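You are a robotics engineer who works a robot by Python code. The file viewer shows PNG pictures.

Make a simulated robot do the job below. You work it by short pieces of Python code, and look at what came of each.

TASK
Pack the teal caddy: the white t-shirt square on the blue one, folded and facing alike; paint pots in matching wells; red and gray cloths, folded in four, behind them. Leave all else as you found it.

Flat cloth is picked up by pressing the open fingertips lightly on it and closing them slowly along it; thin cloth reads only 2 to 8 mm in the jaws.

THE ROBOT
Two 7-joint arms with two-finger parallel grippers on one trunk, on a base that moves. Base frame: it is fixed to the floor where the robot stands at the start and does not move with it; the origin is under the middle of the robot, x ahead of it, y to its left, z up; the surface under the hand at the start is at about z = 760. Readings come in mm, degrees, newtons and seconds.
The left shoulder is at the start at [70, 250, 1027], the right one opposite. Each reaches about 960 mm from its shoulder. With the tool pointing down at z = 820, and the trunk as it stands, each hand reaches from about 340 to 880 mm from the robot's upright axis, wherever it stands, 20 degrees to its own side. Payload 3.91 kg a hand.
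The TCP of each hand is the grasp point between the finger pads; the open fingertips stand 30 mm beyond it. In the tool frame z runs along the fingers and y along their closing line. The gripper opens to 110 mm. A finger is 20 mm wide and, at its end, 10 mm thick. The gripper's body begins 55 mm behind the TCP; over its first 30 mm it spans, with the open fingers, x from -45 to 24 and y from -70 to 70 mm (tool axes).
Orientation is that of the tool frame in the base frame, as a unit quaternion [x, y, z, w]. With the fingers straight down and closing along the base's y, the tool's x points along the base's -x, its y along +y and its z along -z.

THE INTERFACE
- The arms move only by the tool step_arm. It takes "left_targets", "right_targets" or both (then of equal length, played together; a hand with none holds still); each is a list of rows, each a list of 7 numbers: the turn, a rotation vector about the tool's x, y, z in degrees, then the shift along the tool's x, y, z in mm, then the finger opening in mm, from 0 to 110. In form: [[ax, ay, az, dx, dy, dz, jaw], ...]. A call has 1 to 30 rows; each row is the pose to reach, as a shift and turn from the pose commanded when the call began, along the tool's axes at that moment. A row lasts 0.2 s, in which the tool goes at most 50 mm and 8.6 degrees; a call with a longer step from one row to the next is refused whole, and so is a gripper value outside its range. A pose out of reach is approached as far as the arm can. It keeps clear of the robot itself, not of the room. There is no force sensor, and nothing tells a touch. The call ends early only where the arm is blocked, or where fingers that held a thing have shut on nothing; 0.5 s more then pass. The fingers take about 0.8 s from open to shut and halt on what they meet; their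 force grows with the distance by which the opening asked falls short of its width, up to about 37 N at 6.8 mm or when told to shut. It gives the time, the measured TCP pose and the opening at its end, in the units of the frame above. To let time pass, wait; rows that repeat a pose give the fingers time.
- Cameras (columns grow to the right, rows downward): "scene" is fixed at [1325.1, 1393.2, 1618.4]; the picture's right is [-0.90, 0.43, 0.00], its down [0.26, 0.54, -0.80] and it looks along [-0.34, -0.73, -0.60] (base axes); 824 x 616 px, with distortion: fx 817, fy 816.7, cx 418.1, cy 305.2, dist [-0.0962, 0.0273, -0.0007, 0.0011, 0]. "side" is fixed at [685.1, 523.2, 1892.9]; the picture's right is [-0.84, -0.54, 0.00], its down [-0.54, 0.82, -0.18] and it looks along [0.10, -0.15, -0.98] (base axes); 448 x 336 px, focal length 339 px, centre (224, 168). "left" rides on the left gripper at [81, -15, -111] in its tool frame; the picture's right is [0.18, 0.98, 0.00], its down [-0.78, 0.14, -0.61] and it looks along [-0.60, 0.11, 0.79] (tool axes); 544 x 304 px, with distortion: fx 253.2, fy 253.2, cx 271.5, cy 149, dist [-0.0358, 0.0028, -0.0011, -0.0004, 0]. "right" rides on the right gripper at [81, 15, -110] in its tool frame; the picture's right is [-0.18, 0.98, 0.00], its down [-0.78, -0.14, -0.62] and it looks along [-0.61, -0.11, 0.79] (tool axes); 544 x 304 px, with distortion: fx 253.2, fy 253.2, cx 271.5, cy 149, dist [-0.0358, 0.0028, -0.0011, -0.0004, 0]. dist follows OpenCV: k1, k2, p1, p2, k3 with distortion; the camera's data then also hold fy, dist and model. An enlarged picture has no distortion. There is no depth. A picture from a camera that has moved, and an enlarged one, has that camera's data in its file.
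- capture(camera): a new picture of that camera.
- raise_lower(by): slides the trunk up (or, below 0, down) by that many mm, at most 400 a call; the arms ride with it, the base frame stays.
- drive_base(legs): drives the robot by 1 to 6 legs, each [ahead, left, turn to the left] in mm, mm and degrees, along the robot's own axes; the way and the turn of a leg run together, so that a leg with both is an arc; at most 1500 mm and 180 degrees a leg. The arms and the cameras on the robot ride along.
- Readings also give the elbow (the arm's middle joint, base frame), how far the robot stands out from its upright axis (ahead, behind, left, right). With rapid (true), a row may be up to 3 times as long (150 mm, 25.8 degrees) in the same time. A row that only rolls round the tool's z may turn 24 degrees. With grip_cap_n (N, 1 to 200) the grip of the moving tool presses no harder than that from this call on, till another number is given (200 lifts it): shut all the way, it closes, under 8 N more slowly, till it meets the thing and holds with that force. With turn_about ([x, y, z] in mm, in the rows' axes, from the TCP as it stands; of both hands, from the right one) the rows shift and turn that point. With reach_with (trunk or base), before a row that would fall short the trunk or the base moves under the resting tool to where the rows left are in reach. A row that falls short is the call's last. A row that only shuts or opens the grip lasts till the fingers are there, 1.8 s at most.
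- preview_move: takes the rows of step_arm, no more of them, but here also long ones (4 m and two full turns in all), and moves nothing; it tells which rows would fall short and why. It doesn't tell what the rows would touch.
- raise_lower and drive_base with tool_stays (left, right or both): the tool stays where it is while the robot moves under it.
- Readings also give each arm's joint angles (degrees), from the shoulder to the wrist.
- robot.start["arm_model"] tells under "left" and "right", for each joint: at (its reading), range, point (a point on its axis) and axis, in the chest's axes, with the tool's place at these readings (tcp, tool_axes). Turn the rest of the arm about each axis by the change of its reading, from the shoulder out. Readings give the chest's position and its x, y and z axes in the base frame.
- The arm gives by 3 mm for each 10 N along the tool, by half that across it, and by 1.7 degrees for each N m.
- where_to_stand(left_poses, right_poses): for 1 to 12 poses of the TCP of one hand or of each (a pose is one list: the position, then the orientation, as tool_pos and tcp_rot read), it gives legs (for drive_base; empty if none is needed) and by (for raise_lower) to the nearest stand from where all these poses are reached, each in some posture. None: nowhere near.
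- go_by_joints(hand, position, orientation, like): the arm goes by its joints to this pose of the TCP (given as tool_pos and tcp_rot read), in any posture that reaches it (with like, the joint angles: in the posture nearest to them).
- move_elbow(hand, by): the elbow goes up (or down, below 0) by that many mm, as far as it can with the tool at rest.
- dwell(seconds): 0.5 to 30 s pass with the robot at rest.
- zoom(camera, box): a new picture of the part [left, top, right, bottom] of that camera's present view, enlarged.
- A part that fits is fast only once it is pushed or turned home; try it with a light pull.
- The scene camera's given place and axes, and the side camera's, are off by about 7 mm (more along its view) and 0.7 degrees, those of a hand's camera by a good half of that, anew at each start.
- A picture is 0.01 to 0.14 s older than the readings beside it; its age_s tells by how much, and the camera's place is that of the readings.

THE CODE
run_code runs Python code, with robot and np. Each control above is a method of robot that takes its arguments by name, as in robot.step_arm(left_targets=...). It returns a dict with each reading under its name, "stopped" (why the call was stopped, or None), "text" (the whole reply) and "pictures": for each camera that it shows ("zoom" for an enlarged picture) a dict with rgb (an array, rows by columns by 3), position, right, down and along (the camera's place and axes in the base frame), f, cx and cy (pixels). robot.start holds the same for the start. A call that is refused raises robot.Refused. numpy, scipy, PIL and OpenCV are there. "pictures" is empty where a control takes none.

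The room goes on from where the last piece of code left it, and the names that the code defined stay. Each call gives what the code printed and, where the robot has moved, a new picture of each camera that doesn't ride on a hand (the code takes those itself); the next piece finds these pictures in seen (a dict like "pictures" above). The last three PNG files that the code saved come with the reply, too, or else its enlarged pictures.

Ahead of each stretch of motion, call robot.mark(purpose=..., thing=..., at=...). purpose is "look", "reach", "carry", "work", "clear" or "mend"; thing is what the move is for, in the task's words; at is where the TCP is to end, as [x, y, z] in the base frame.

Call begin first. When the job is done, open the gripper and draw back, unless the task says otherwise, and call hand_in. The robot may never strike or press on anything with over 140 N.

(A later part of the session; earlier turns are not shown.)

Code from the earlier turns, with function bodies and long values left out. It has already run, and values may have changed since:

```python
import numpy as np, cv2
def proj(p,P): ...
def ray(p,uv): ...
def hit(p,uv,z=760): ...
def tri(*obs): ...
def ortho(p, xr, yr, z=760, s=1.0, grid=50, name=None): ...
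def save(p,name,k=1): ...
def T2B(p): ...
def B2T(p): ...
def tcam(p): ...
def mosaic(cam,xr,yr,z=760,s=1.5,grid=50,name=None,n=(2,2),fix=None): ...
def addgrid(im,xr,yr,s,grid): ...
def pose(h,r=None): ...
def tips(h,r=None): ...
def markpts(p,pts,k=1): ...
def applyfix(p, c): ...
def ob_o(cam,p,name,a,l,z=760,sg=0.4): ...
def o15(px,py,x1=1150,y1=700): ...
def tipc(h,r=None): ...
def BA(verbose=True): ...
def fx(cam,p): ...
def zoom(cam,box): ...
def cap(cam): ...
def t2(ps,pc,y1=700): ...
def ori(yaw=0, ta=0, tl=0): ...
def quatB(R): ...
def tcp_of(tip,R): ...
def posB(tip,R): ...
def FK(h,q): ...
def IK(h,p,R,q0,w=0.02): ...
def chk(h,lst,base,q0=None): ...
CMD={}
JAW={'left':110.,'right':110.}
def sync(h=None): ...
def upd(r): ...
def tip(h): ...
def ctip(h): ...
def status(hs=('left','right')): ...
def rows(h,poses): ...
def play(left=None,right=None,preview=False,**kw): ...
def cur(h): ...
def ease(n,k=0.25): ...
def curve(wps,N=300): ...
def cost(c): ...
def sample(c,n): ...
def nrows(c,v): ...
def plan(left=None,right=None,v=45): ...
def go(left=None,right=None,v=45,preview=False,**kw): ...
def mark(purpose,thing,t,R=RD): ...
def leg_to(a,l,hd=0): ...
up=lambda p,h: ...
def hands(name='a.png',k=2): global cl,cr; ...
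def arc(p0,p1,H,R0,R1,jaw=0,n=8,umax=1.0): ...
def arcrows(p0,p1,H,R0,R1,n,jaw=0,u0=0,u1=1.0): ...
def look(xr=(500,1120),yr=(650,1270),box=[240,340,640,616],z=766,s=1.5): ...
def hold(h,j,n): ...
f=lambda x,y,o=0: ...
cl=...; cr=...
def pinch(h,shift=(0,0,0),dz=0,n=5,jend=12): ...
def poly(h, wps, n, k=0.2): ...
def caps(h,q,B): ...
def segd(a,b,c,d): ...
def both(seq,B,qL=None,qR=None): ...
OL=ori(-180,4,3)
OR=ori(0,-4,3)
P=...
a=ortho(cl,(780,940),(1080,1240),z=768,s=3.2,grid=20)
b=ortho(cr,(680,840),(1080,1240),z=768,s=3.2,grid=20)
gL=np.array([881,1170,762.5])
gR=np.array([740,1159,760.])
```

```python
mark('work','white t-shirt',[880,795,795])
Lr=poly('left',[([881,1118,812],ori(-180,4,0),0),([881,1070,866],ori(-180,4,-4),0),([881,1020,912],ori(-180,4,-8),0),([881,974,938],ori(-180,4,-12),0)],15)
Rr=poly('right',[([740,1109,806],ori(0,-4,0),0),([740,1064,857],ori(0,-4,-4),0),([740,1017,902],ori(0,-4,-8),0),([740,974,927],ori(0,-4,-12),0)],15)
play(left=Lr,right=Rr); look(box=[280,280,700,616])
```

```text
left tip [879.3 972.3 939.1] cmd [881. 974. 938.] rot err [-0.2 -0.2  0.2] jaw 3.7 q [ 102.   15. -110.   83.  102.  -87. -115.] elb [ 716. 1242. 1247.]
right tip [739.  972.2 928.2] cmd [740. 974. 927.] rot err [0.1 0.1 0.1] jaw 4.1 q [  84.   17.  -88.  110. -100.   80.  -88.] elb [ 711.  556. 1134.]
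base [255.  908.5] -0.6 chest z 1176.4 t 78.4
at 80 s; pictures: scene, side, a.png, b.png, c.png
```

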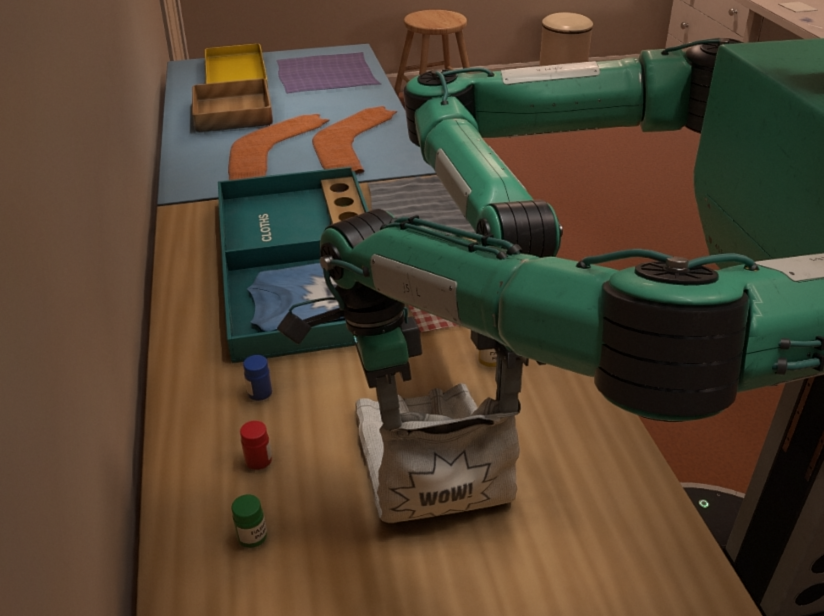

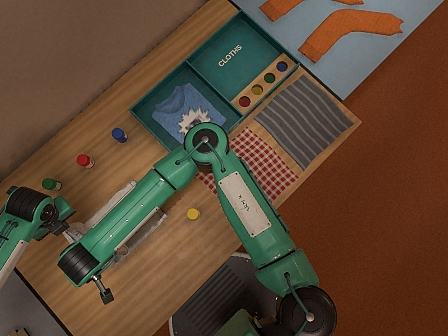

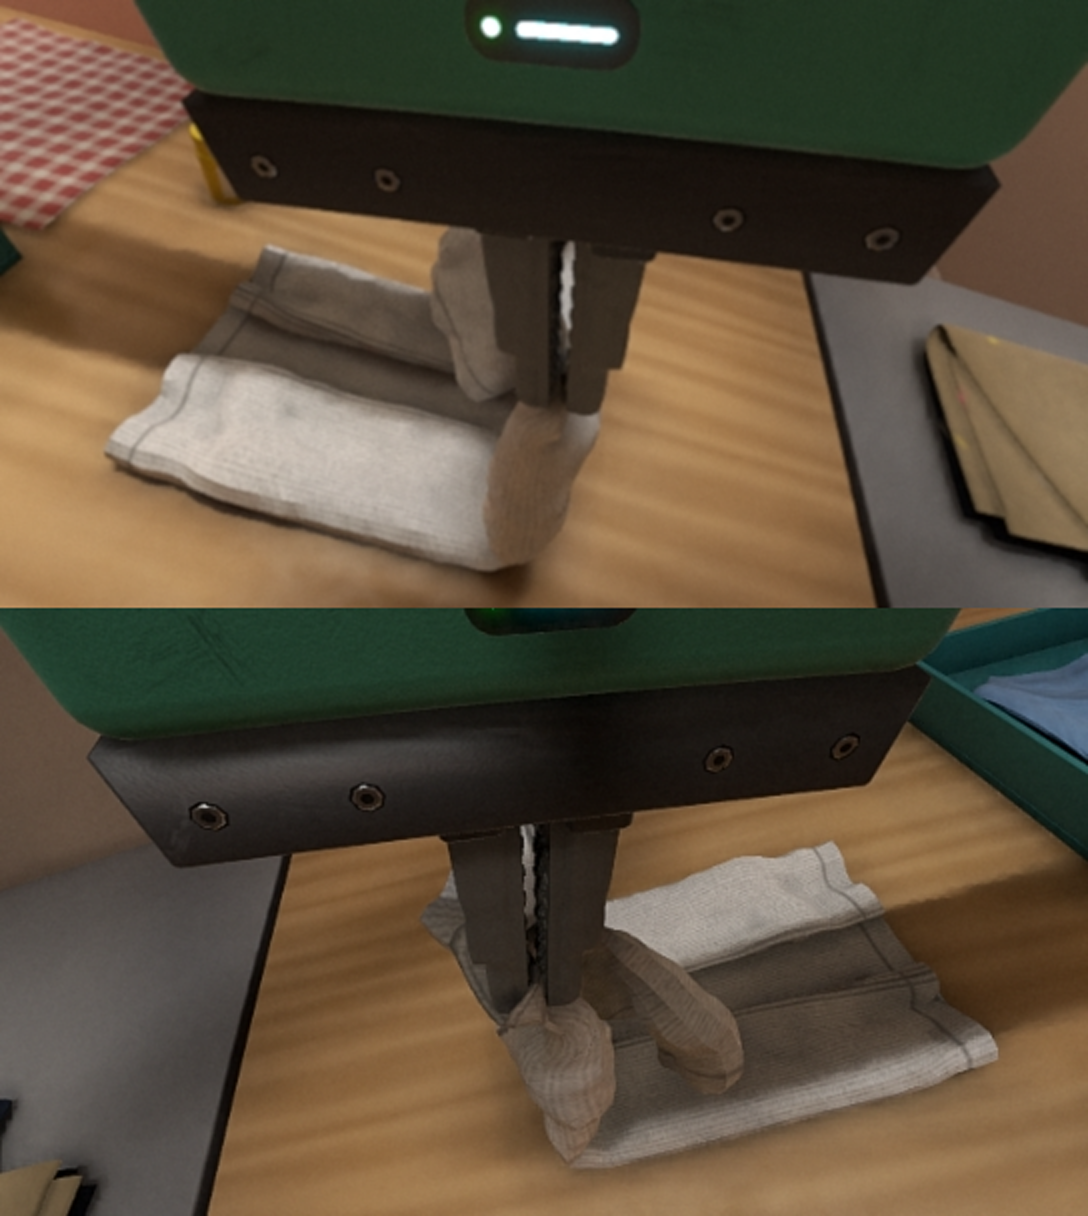

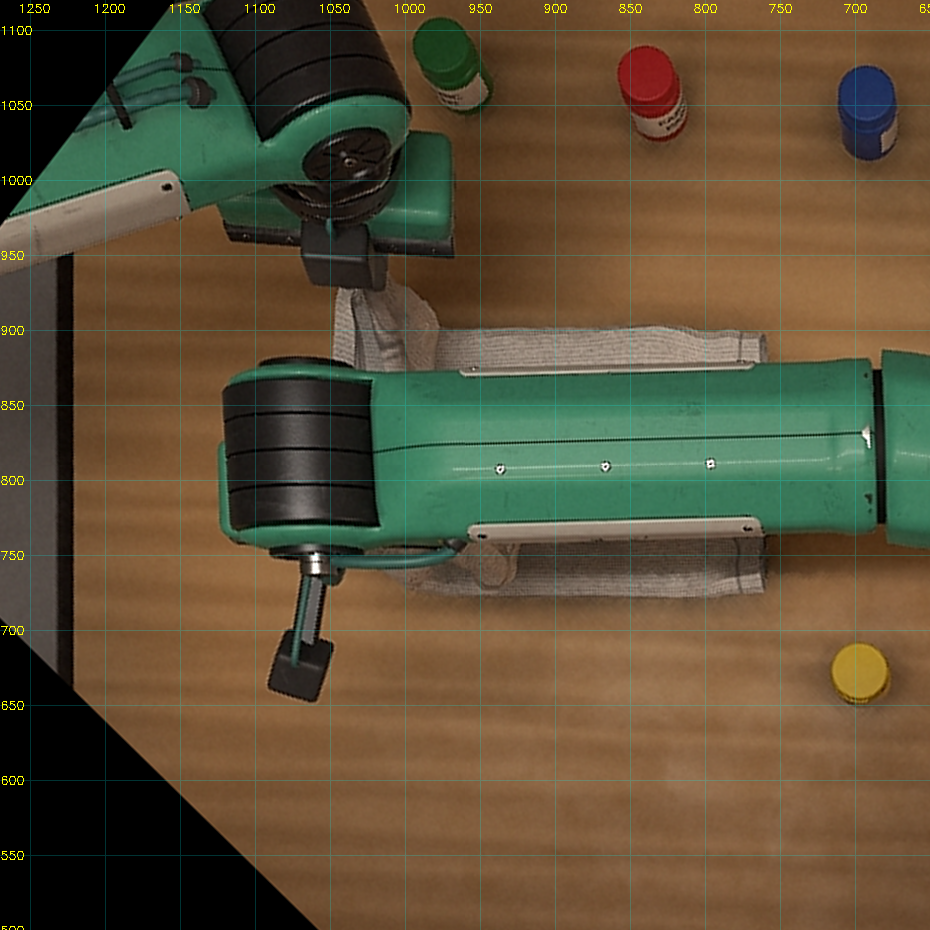

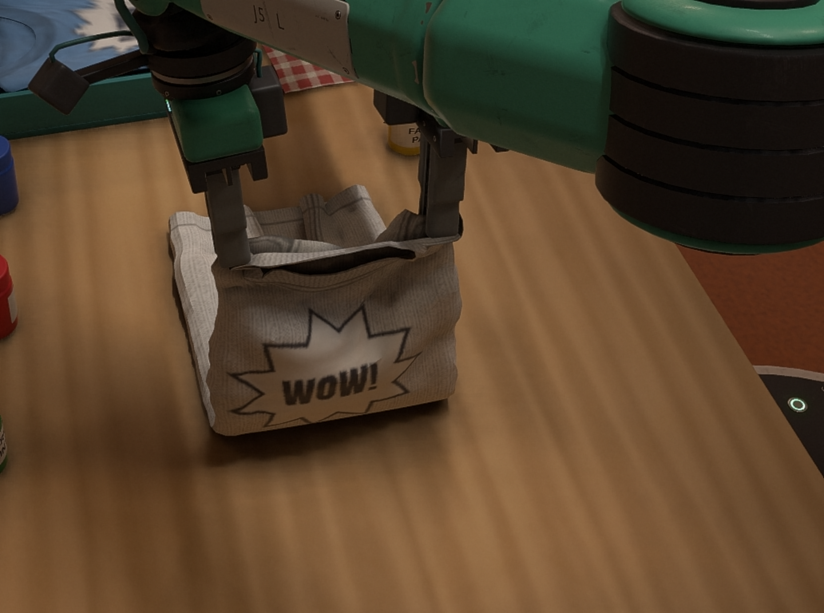

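```python
l1=zoom('left',[230,0,430,200]); r1=zoom('right',[130,10,340,170])
save(l1['rgb'][::-1,::-1],'a.png',2); save(r1['rgb'][::-1,::-1],'b.png',2)
save(zoom('scene',[350,370,530,505]),'c.png')
```

```text
at 81 s; pictures: a.png, b.png, c.png
```

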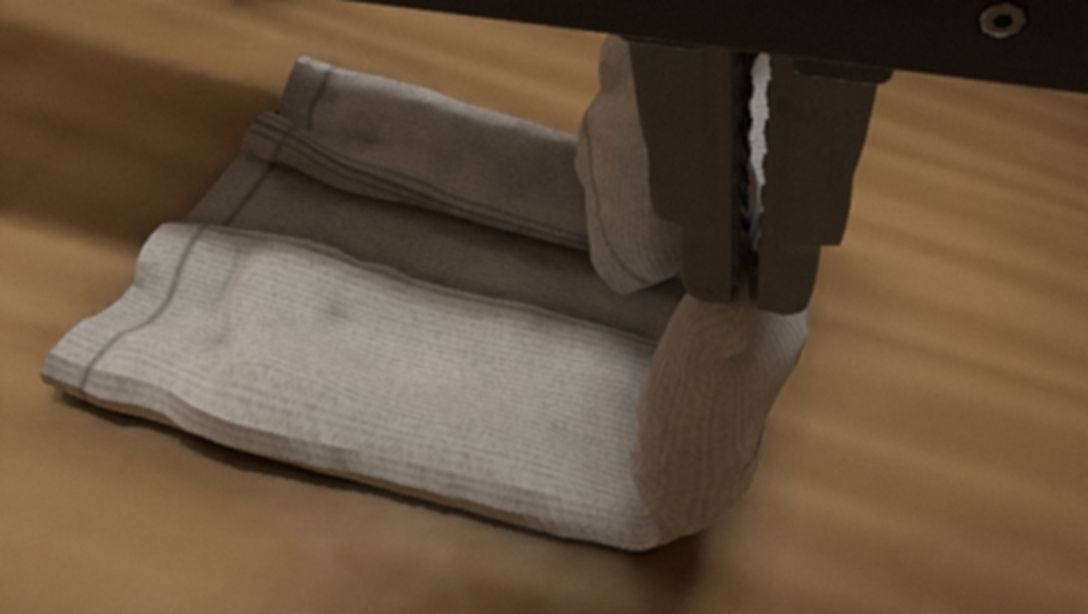

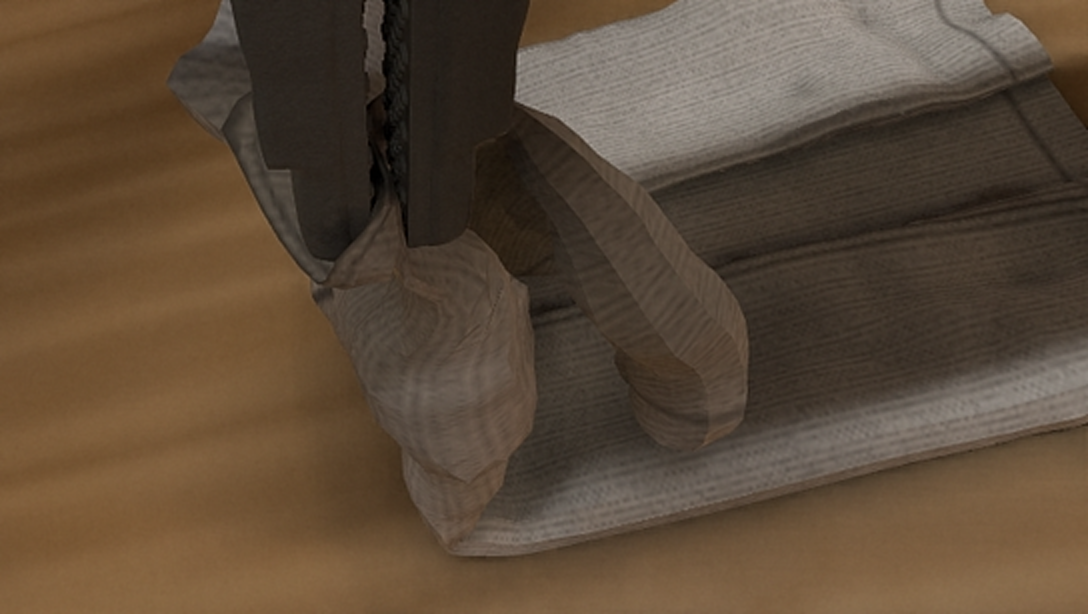

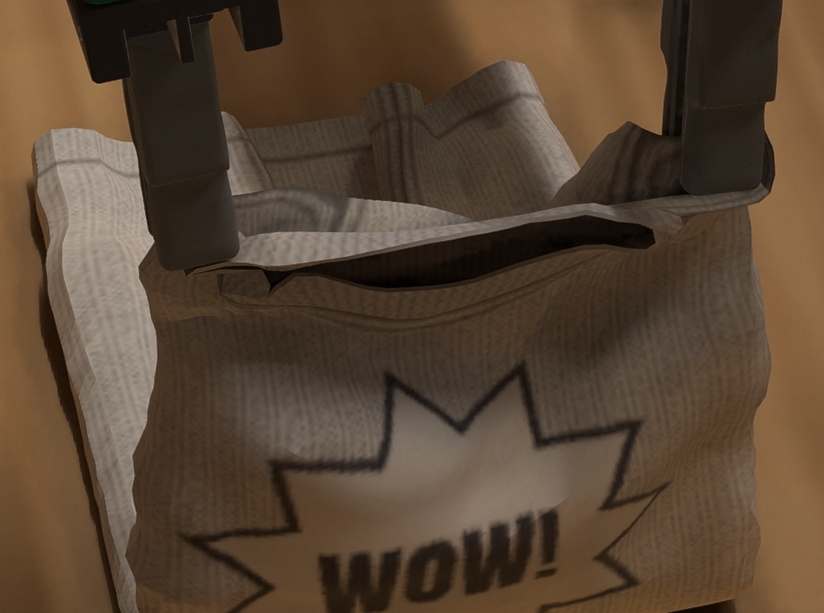

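```python
seq=[(([881,974,938],ori(-180,4,-12)),([740,974,927],ori(0,-4,-12))),(([881,880,860],ori(-180,4,-24)),([740,885,855],ori(0,-4,-24))),(([881,795,795],ori(-180,4,-36)),([740,805,795],ori(0,-4,-36))),
(([881,750,790],ori(-180,4,0)),([740,750,790],ori(0,-4,0))),
(([884,790,765],ori(-90,12,0)),([738,790,765],ori(-90,-12,0))),(([884,860,1000],ori(-90,12,0)),([738,860,1000],ori(-90,-12,0)))]
for B in ([285,740,1177,0],[285,780,1177,-8],[300,720,1177,-5]):
    print(B); both(seq,np.array(B,float))
```

```text
[285, 740, 1177, 0]
[881 974 938] [ 102.   37. -112.   95.   96.  -87. -124.] 0.0 [  85.   -7.  -91.   89. -100.   78.  -83.] 0.0 clear 49 (1, 1)
[881 880 860] [  95.   18. -115.   86.   91.  -90. -113.] 0.0 [  76.   12.  -94.  105. -112.   64.  -84.] 0.0 clear 52 (4, 4)
[881 795 795] [  87.   -2. -120.   67.   90.  -97. -111.] 0.0 [  66.   29.  -95.  112. -118.   46.  -94.] 0.0 clear 54 (4, 4)
[881 750 790] [  82.   14. -104.   79.   89.  -74. -114.] 0.0 [  78.   17. -104.  108. -110.   78.  -85.] 0.0 clear 63 (4, 4)
[884 790 765] [  79.   16. -103.   73.   95.  -78.  -34.] 0.0 [  68.   12.  -98.  106. -126.   86.    8.] 0.0 clear 49 (3, 3)
[ 884  860 1000] [ 101.   27. -102.   85.  111.  -91.  -34.] 0.0 [ 97.   2. -90. 104. -95.  91.  12.] 0.0 clear 49 (3, 3)
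[285, 780, 1177, -8]
[881 974 938] [ 103.   44. -112.  101.   95.  -88. -117.] 0.0 [ 85. -10. -91.  89. -99.  78. -88.] 0.0 clear 58 (1, 1)
[881 880 860] [  95.   24. -115.   91.   92.  -91. -107.] 0.0 [  75.    9.  -94.  104. -109.   63.  -91.] 0.0 clear 55 (4, 4)
[881 795 795] [  87.    4. -120.   70.   92.  -96. -106.] 0.0 [  66.   26.  -95.  108. -110.   47. -105.] 0.0 clear 55 (4, 4)
[881 750 790] [  82.   20. -105.   84.   89.  -73. -108.] 0.0 [  79.   14. -104.  106. -109.   77.  -92.] 0.0 clear 53 (4, 4)
[884 790 765] [  79.   23. -103.   78.   95.  -76.  -27.] 0.0 [  68.   10.  -98.  105. -126.   85.    1.] 0.0 clear 51 (3, 3)
[ 884  860 1000] [ 101.   35. -101.   91.  110.  -91.  -27.] 0.0 [ 96.  -1. -90. 104. -96.  90.   6.] 0.0 clear 53 (3, 3)
[300, 720, 1177, -5]
[881 974 938] [ 104.   48. -113.  103.   94.  -88. -122.] 0.0 [  84.  -16.  -91.   83. -100.   79.  -85.] 0.0 clear 51 (1, 1)
[881 880 860] [  96.   28. -116.   95.   89.  -91. -109.] 0.0 [  75.    4.  -94.  101. -111.   64.  -85.] 0.0 clear 54 (4, 4)
[881 795 795] [  88.    8. -120.   78.   89.  -96. -105.] 0.0 [  66.   21.  -96.  109. -118.   48.  -94.] 0.0 clear 56 (4, 4)
[881 750 790] [  82.   25. -105.   89.   87.  -73. -109.] 0.0 [  78.    9. -104.  104. -110.   78.  -86.] 0.0 clear 56 (4, 4)
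[884 790 765] [  79.   27. -103.   83.   93.  -77.  -29.] 0.0 [  68.    4.  -99.  102. -126.   86.    7.] 0.0 clear 49 (3, 3)
[ 884  860 1000] [ 102.   39. -102.   94.  110.  -91.  -31.] 0.0 [ 96.  -6. -90.  99. -95.  91.  11.] 0.0 clear 47 (3, 3)
at 81 s; pictures: none, as the robot has not moved
```

```python
r=upd(robot.drive_base(legs=[leg_to(295,730,-0.6)],tool_stays='both')); status()
sync()
for h in ('left','right'):
    p,R=CMD[h]; CMD[h]=(p+[1.4,1.2,-1.1],R)
if not r['stopped']:
    Lr=poly('left',[([881,925,902],ori(-180,4,-18),0),([881,880,862],ori(-180,4,-24),0),([881,842,828],ori(-180,4,-30),0),([881,808,802],ori(-180,4,-36),0)],15)
    Rr=poly('right',[([740,929,893],ori(0,-4,-18),0),([740,888,856],ori(0,-4,-24),0),([740,851,824],ori(0,-4,-30),0),([740,818,800],ori(0,-4,-36),0)],15)
    play(left=Lr,right=Rr); look(box=[280,280,700,616],z=778)
```

```text
left tip [881.1 973.  938.4] cmd [881. 974. 938.] rot err [-0.1  0.3  0.2] jaw 3.7 q [ 106.   39. -115.  100.   97.  -86. -122.] elb [ 684. 1217. 1256.]
right tip [740.1 972.3 927.5] cmd [740. 974. 927.] rot err [-0.   0.1  0.1] jaw 4.1 q [  84.   -9.  -89.   91. -102.   80.  -81.] elb [ 757.  556. 1136.]
base [299.8 732.8] -0.6 chest z 1176.7 t 84.9
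left tip [879.2 804.8 803. ] cmd [881. 808. 802.] rot err [ 0.  -0.3 -0.2] jaw 3.7 q [  91.    2. -122.   77.   92.  -95. -106.] elb [ 772.  974. 1171.]
right tip [738.5 816.  801.3] cmd [740. 818. 800.] rot err [ 0.2 -0.1  0.1] jaw 4.1 q [  66.   26.  -95.  114. -122.   49.  -88.] elb [ 699.  319. 1021.]
base [299.7 732.9] -0.6 chest z 1174.7 t 88.5
at 90 s; pictures: scene, side, a.png, b.png, c.png
```

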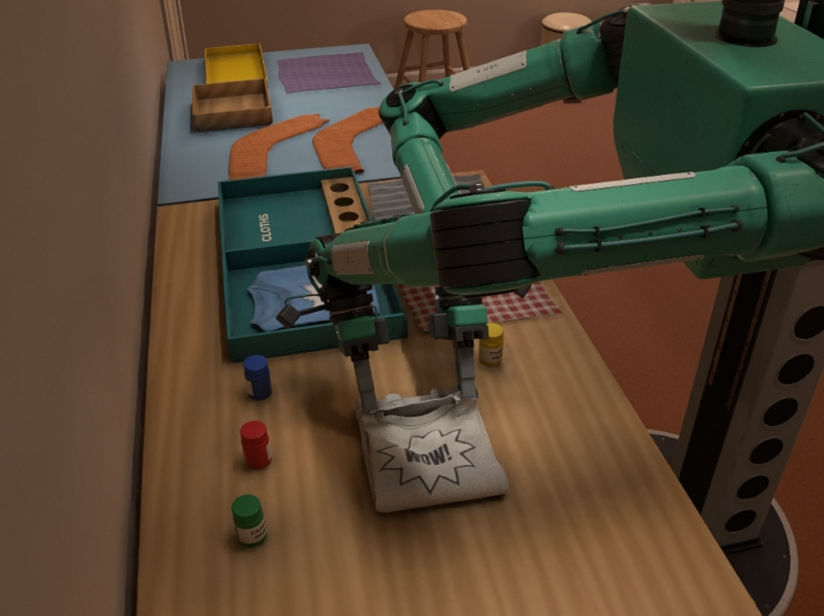

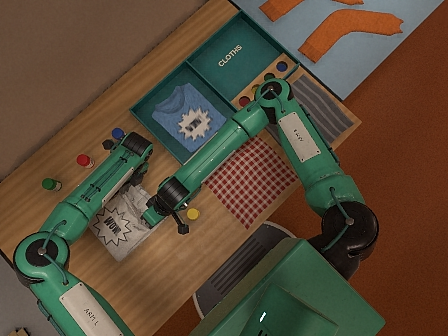

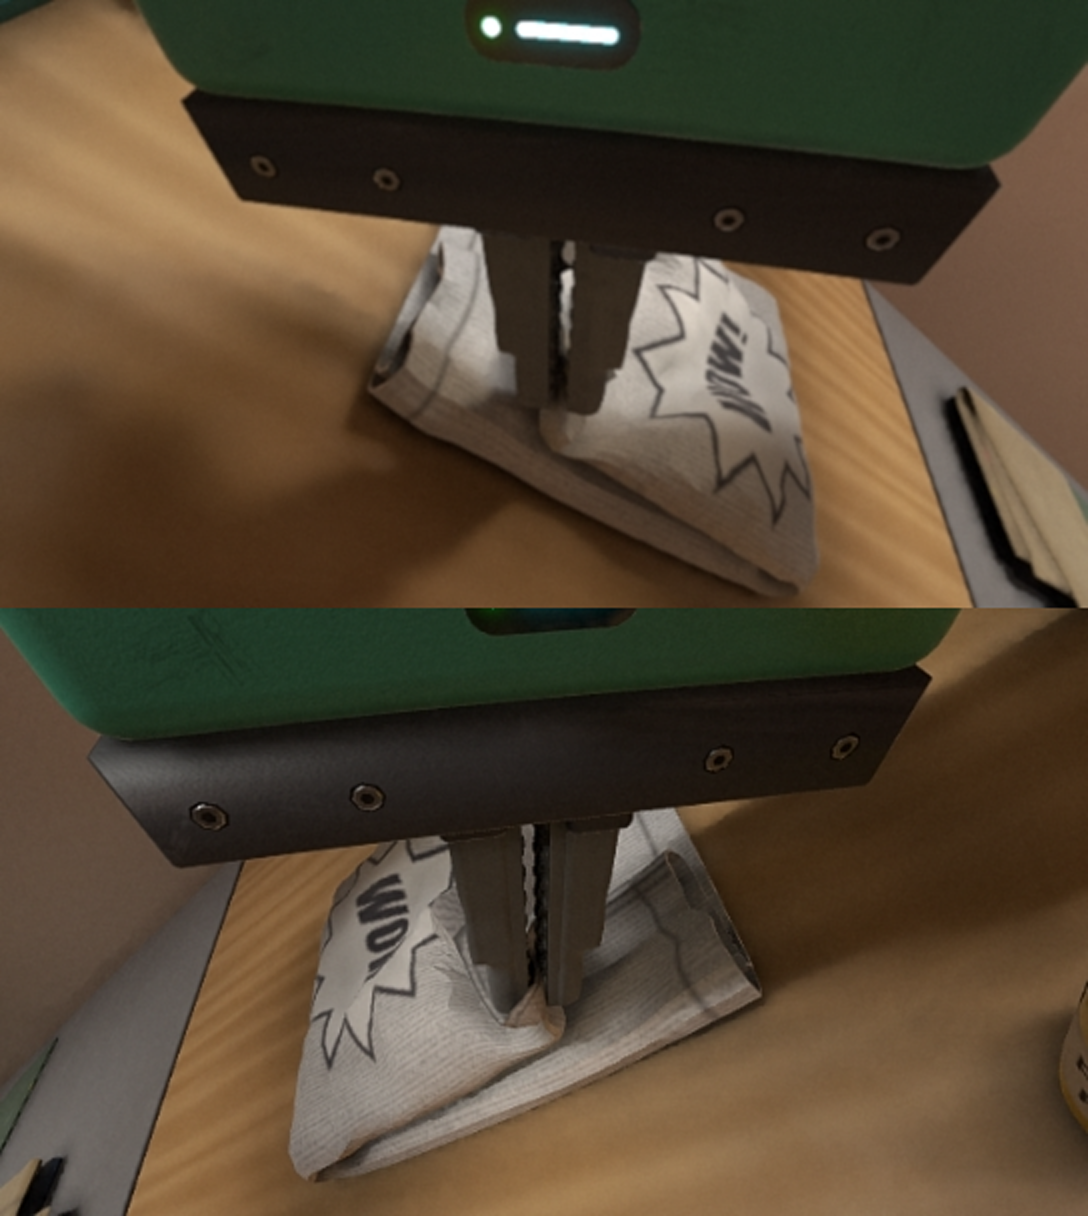

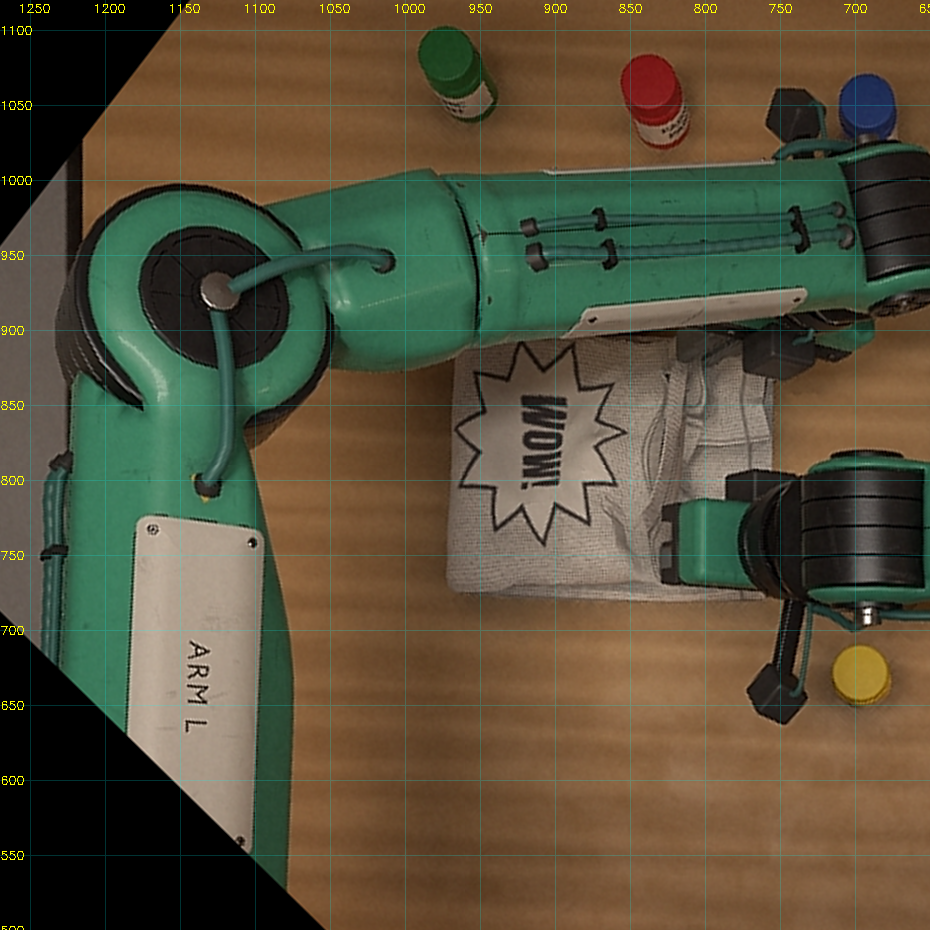

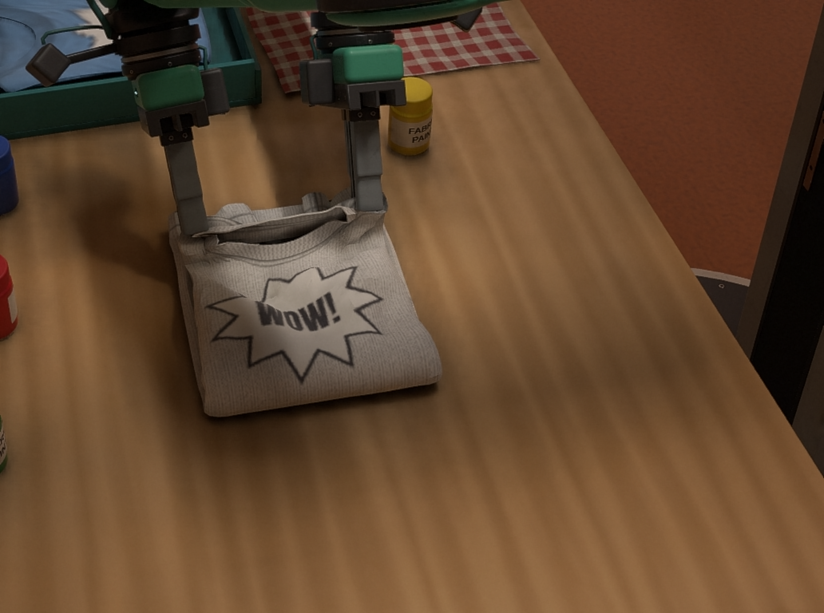

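```python
go(left=[([881,797,795],ori(-180,4,-37),0)],right=[([740,806,794],ori(0,-4,-37),0)],v=6)
mark('clear','white t-shirt',[881,760,790])
play(left=[(np.array([881,795,796.]),ori(-180,4,-37),24)]*3,right=[(np.array([740,804,795.]),ori(0,-4,-37),24)]*3)
status(); hands(); save(zoom('scene',[335,350,535,520]),'c.png')
mosaic('side',(690,930),(720,1000),z=785,s=3.5,grid=20,name='b.png',n=(1,1));
```

```text
left tip [879.5 792.9 797.4] cmd [881. 795. 796.] rot err [-0.2  0.1 -0. ] jaw 23.6 q [  90.    0. -122.   74.   92.  -96. -106.] elb [ 771.  959. 1162.]
right tip [737.9 801.4 796.5] cmd [740. 804. 795.] rot err [ 0.  -0.1 -0.1] jaw 24.0 q [  65.   28.  -95.  115. -122.   47.  -90.] elb [ 690.  303. 1019.]
base [299.7 732.9] -0.6 chest z 1174.7 t 95.2
at 95 s; pictures: scene, side, a.png, c.png, b.png
```

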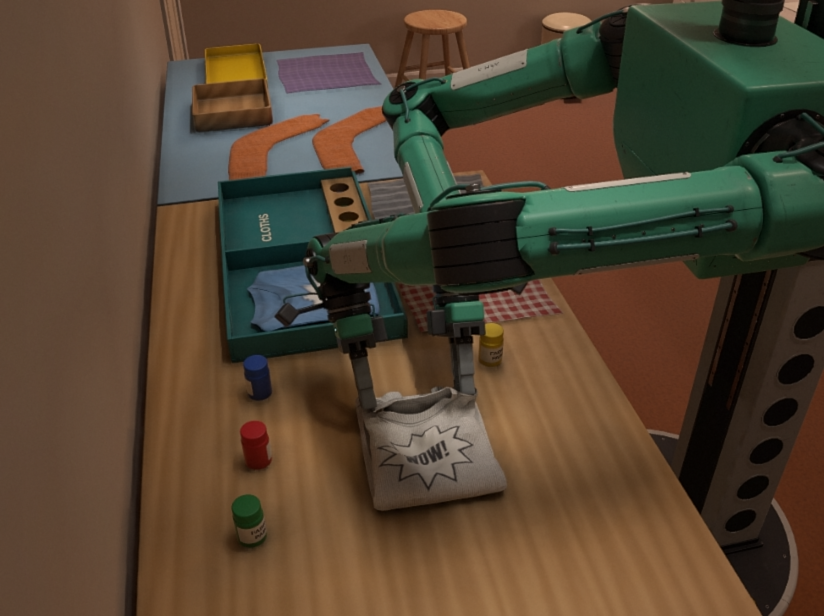

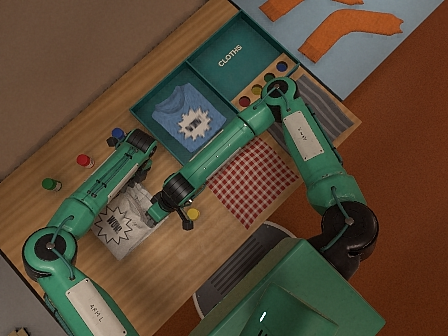

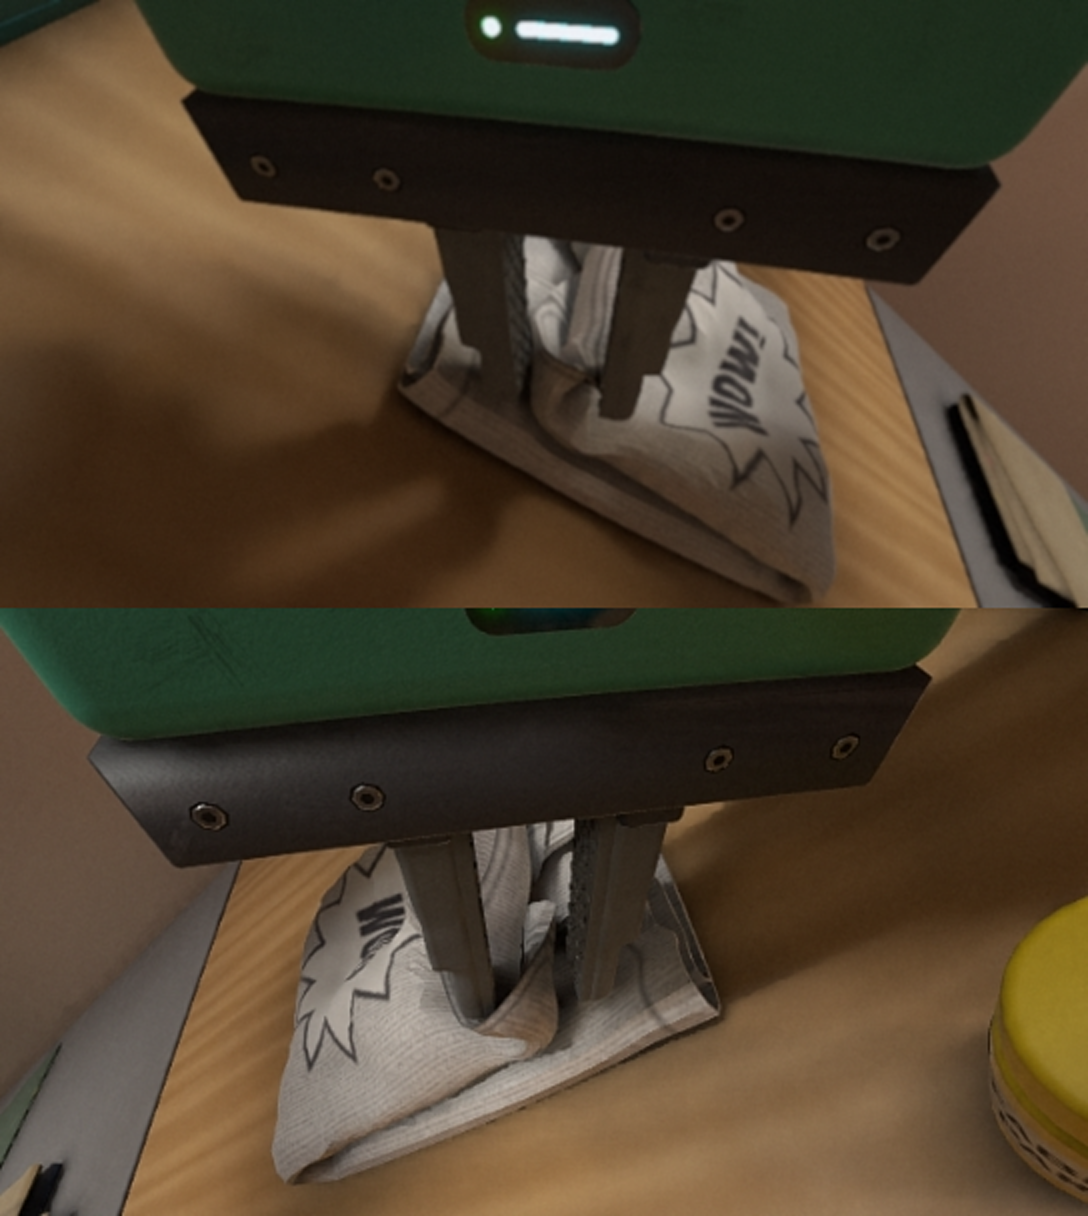

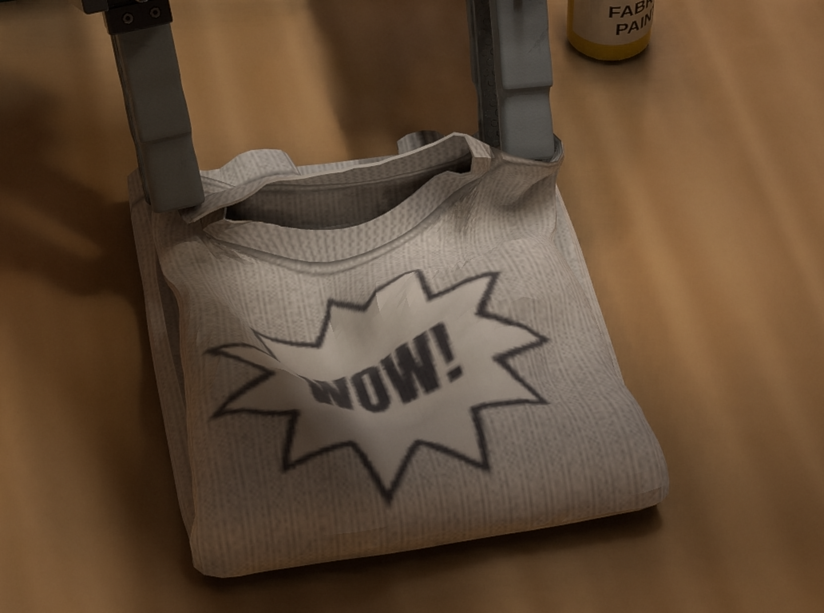

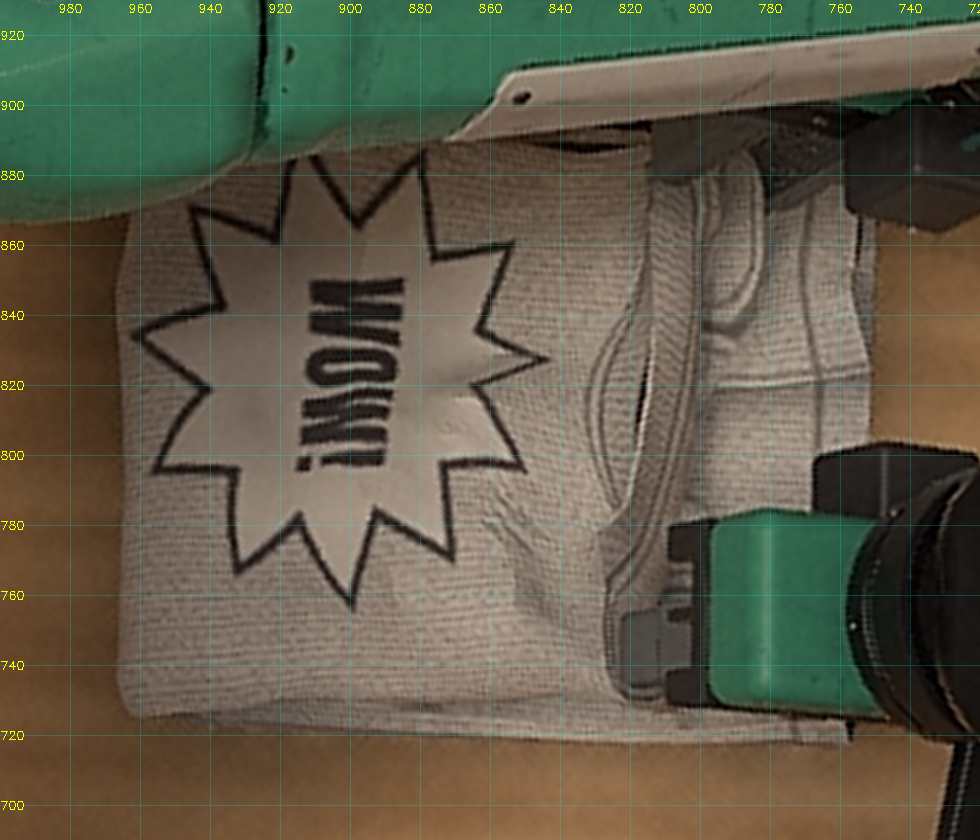

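```python
def edge(a,l,z,tl): 
    t=np.radians(-tl); return [a,l-12*np.cos(t),z-12*np.sin(t)]
Lr=poly('left',[(edge(879,808,797,-20),ori(-180,4,-20),24),(edge(876,792,791,-8),ori(-180,4,-8),24),(edge(875,766,788,-2),ori(-180,4,-2),24),(edge(875,742,787,0),ori(-180,4,0),24),([877,722,812],ori(-175,6,0),28),([886,735,850],ori(-155,9,0),34)],17)
Rr=poly('right',[(edge(742,814,796,-20),ori(0,-4,-20),24),(edge(746,797,791,-8),ori(0,-4,-8),24),(edge(747,770,788,-2),ori(0,-4,-2),24),(edge(747,746,787,0),ori(0,-4,0),24),([745,726,812],ori(-5,-6,0),28),([736,738,850],ori(-25,-9,0),34)],17)
play(left=Lr,right=Rr)
status(); hands(); save(zoom('scene',[335,350,535,520]),'c.png')
mosaic('side',(690,930),(720,1000),z=785,s=3.5,grid=20,name='b.png',n=(1,1));
```

```text
left tip [884.6 733.6 851.6] cmd [886. 735. 850.] rot err [ 0.  -0.2  0.1] jaw 33.7 q [  91.   14. -107.   83.  101.  -77.  -89.] elb [ 764. 1057. 1174.]
right tip [734.4 735.5 851. ] cmd [736. 738. 850.] rot err [ 0. -0. -0.] jaw 33.0 q [  79.   18.  -97.  118. -113.   88.  -54.] elb [ 744.  370. 1102.]
base [299.7 732.8] -0.6 chest z 1175.8 t 99.0
at 99 s; pictures: scene, side, a.png, c.png, b.png
```

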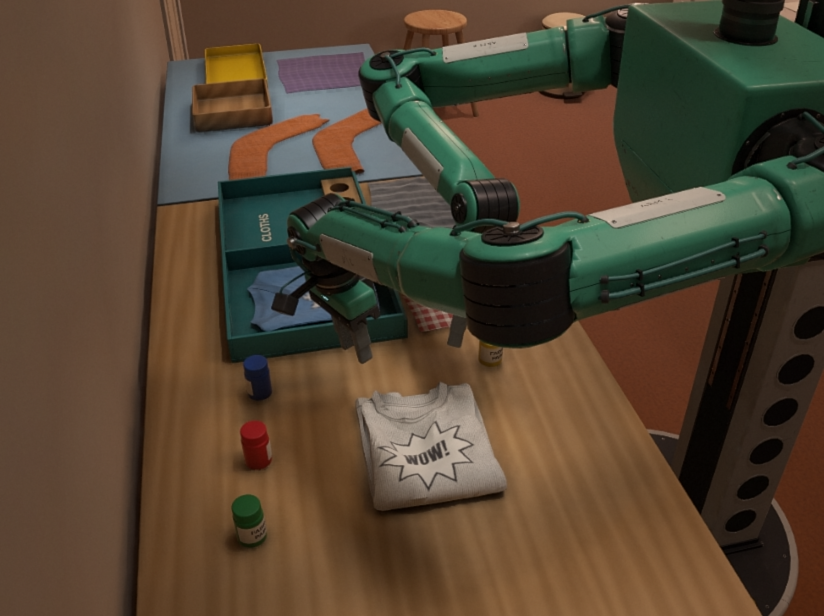

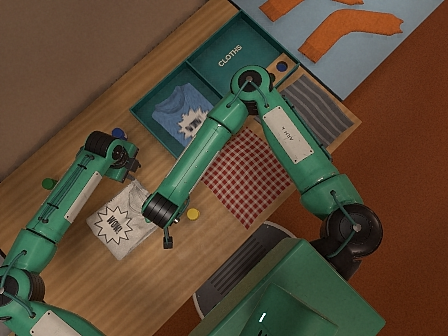

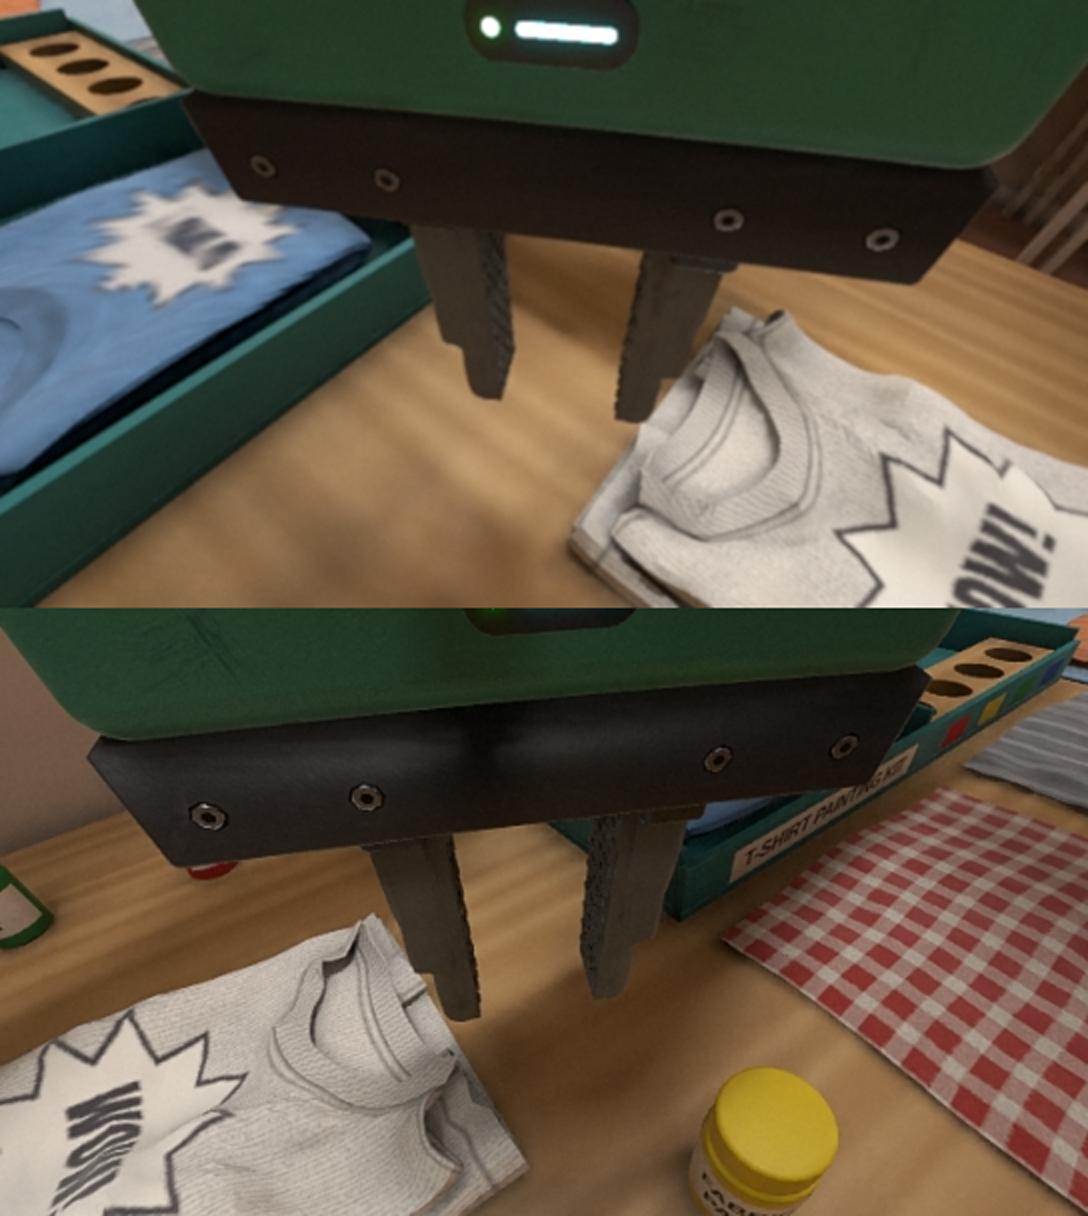

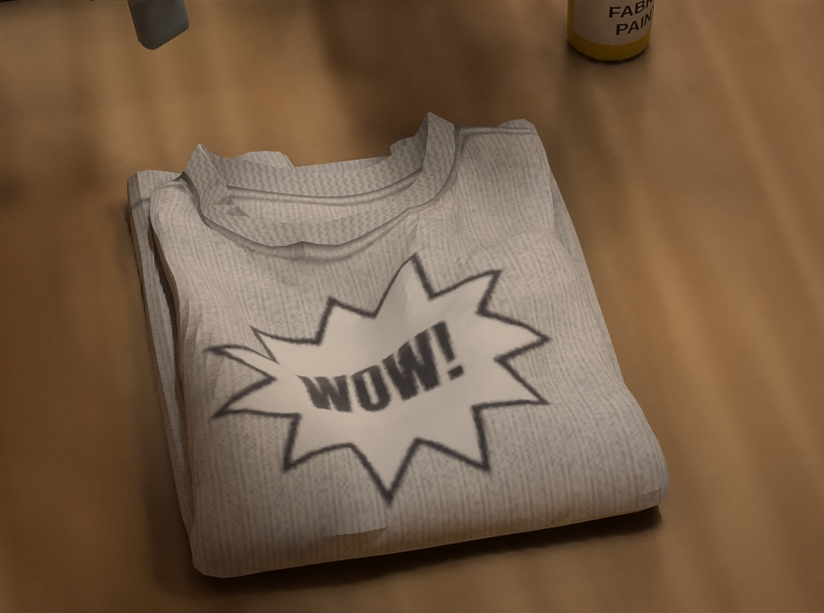

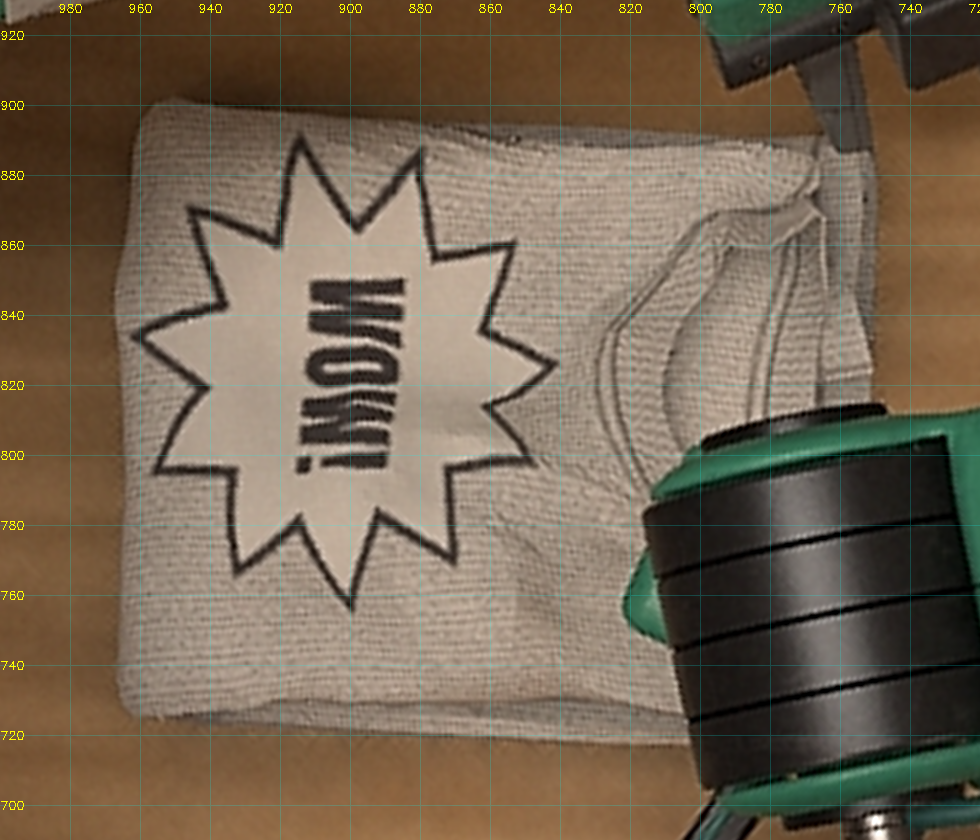

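```python
OL=ori(-90,16); OR=ori(-90,-16)
gL=np.array([884.5,796,767.]); gR=np.array([732.5,797,764.5])
P=plan(left=[([892,770,840],ori(-115,14),40),(up(gL,45),OL,40)],right=[([728,772,840],ori(-65,-14),42),(up(gR,45),OR,42)],v=45)
print(len(P['left']))
r=play(left=P['left']+[(gL,OL,40)],right=P['right']+[(gR,OR,42)],preview=True)
both([((a[0],a[1]),(b[0],b[1])) for a,b in list(zip(P['left'],P['right']))[1::2]],np.array([300,733,1176,-0.6]));
s1=zoom('scene',[335,350,535,520]); d1=zoom('side',[75,180,175,265]); save(np.hstack([s1['rgb'],cv2.resize(d1['rgb'],(817,613),interpolation=cv2.INTER_CUBIC)]),'a.png')
```

```text
11
every row is in reach
[889. 741. 850.] [  88.   14. -105.   80.  101.  -79.  -84.] 0.0 [  82.   17. -100.  117. -112.   84.  -45.] 0.0 clear 82 (3, 3)
[891. 753. 847.] [  88.   15. -104.   78.  101.  -81.  -72.] 0.0 [  83.   15. -102.  117. -114.   83.  -28.] 0.0 clear 87 (3, 3)
[892. 766. 842.] [  87.   17. -104.   78.  102.  -82.  -59.] 0.0 [  83.   12. -104.  116. -116.   83.  -11.] 0.0 clear 83 (3, 3)
[890. 780. 832.] [  86.   18. -104.   78.  102.  -82.  -46.] 0.0 [  83.   10. -105.  114. -118.   83.    4.] 0.0 clear 71 (3, 3)
[886. 793. 815.] [  84.   19. -104.   78.  102.  -82.  -35.] 0.0 [  81.    7. -106.  112. -120.   82.   17.] 0.0 clear 74 (3, 3)
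at 99 s; pictures: scene, side, a.png
```

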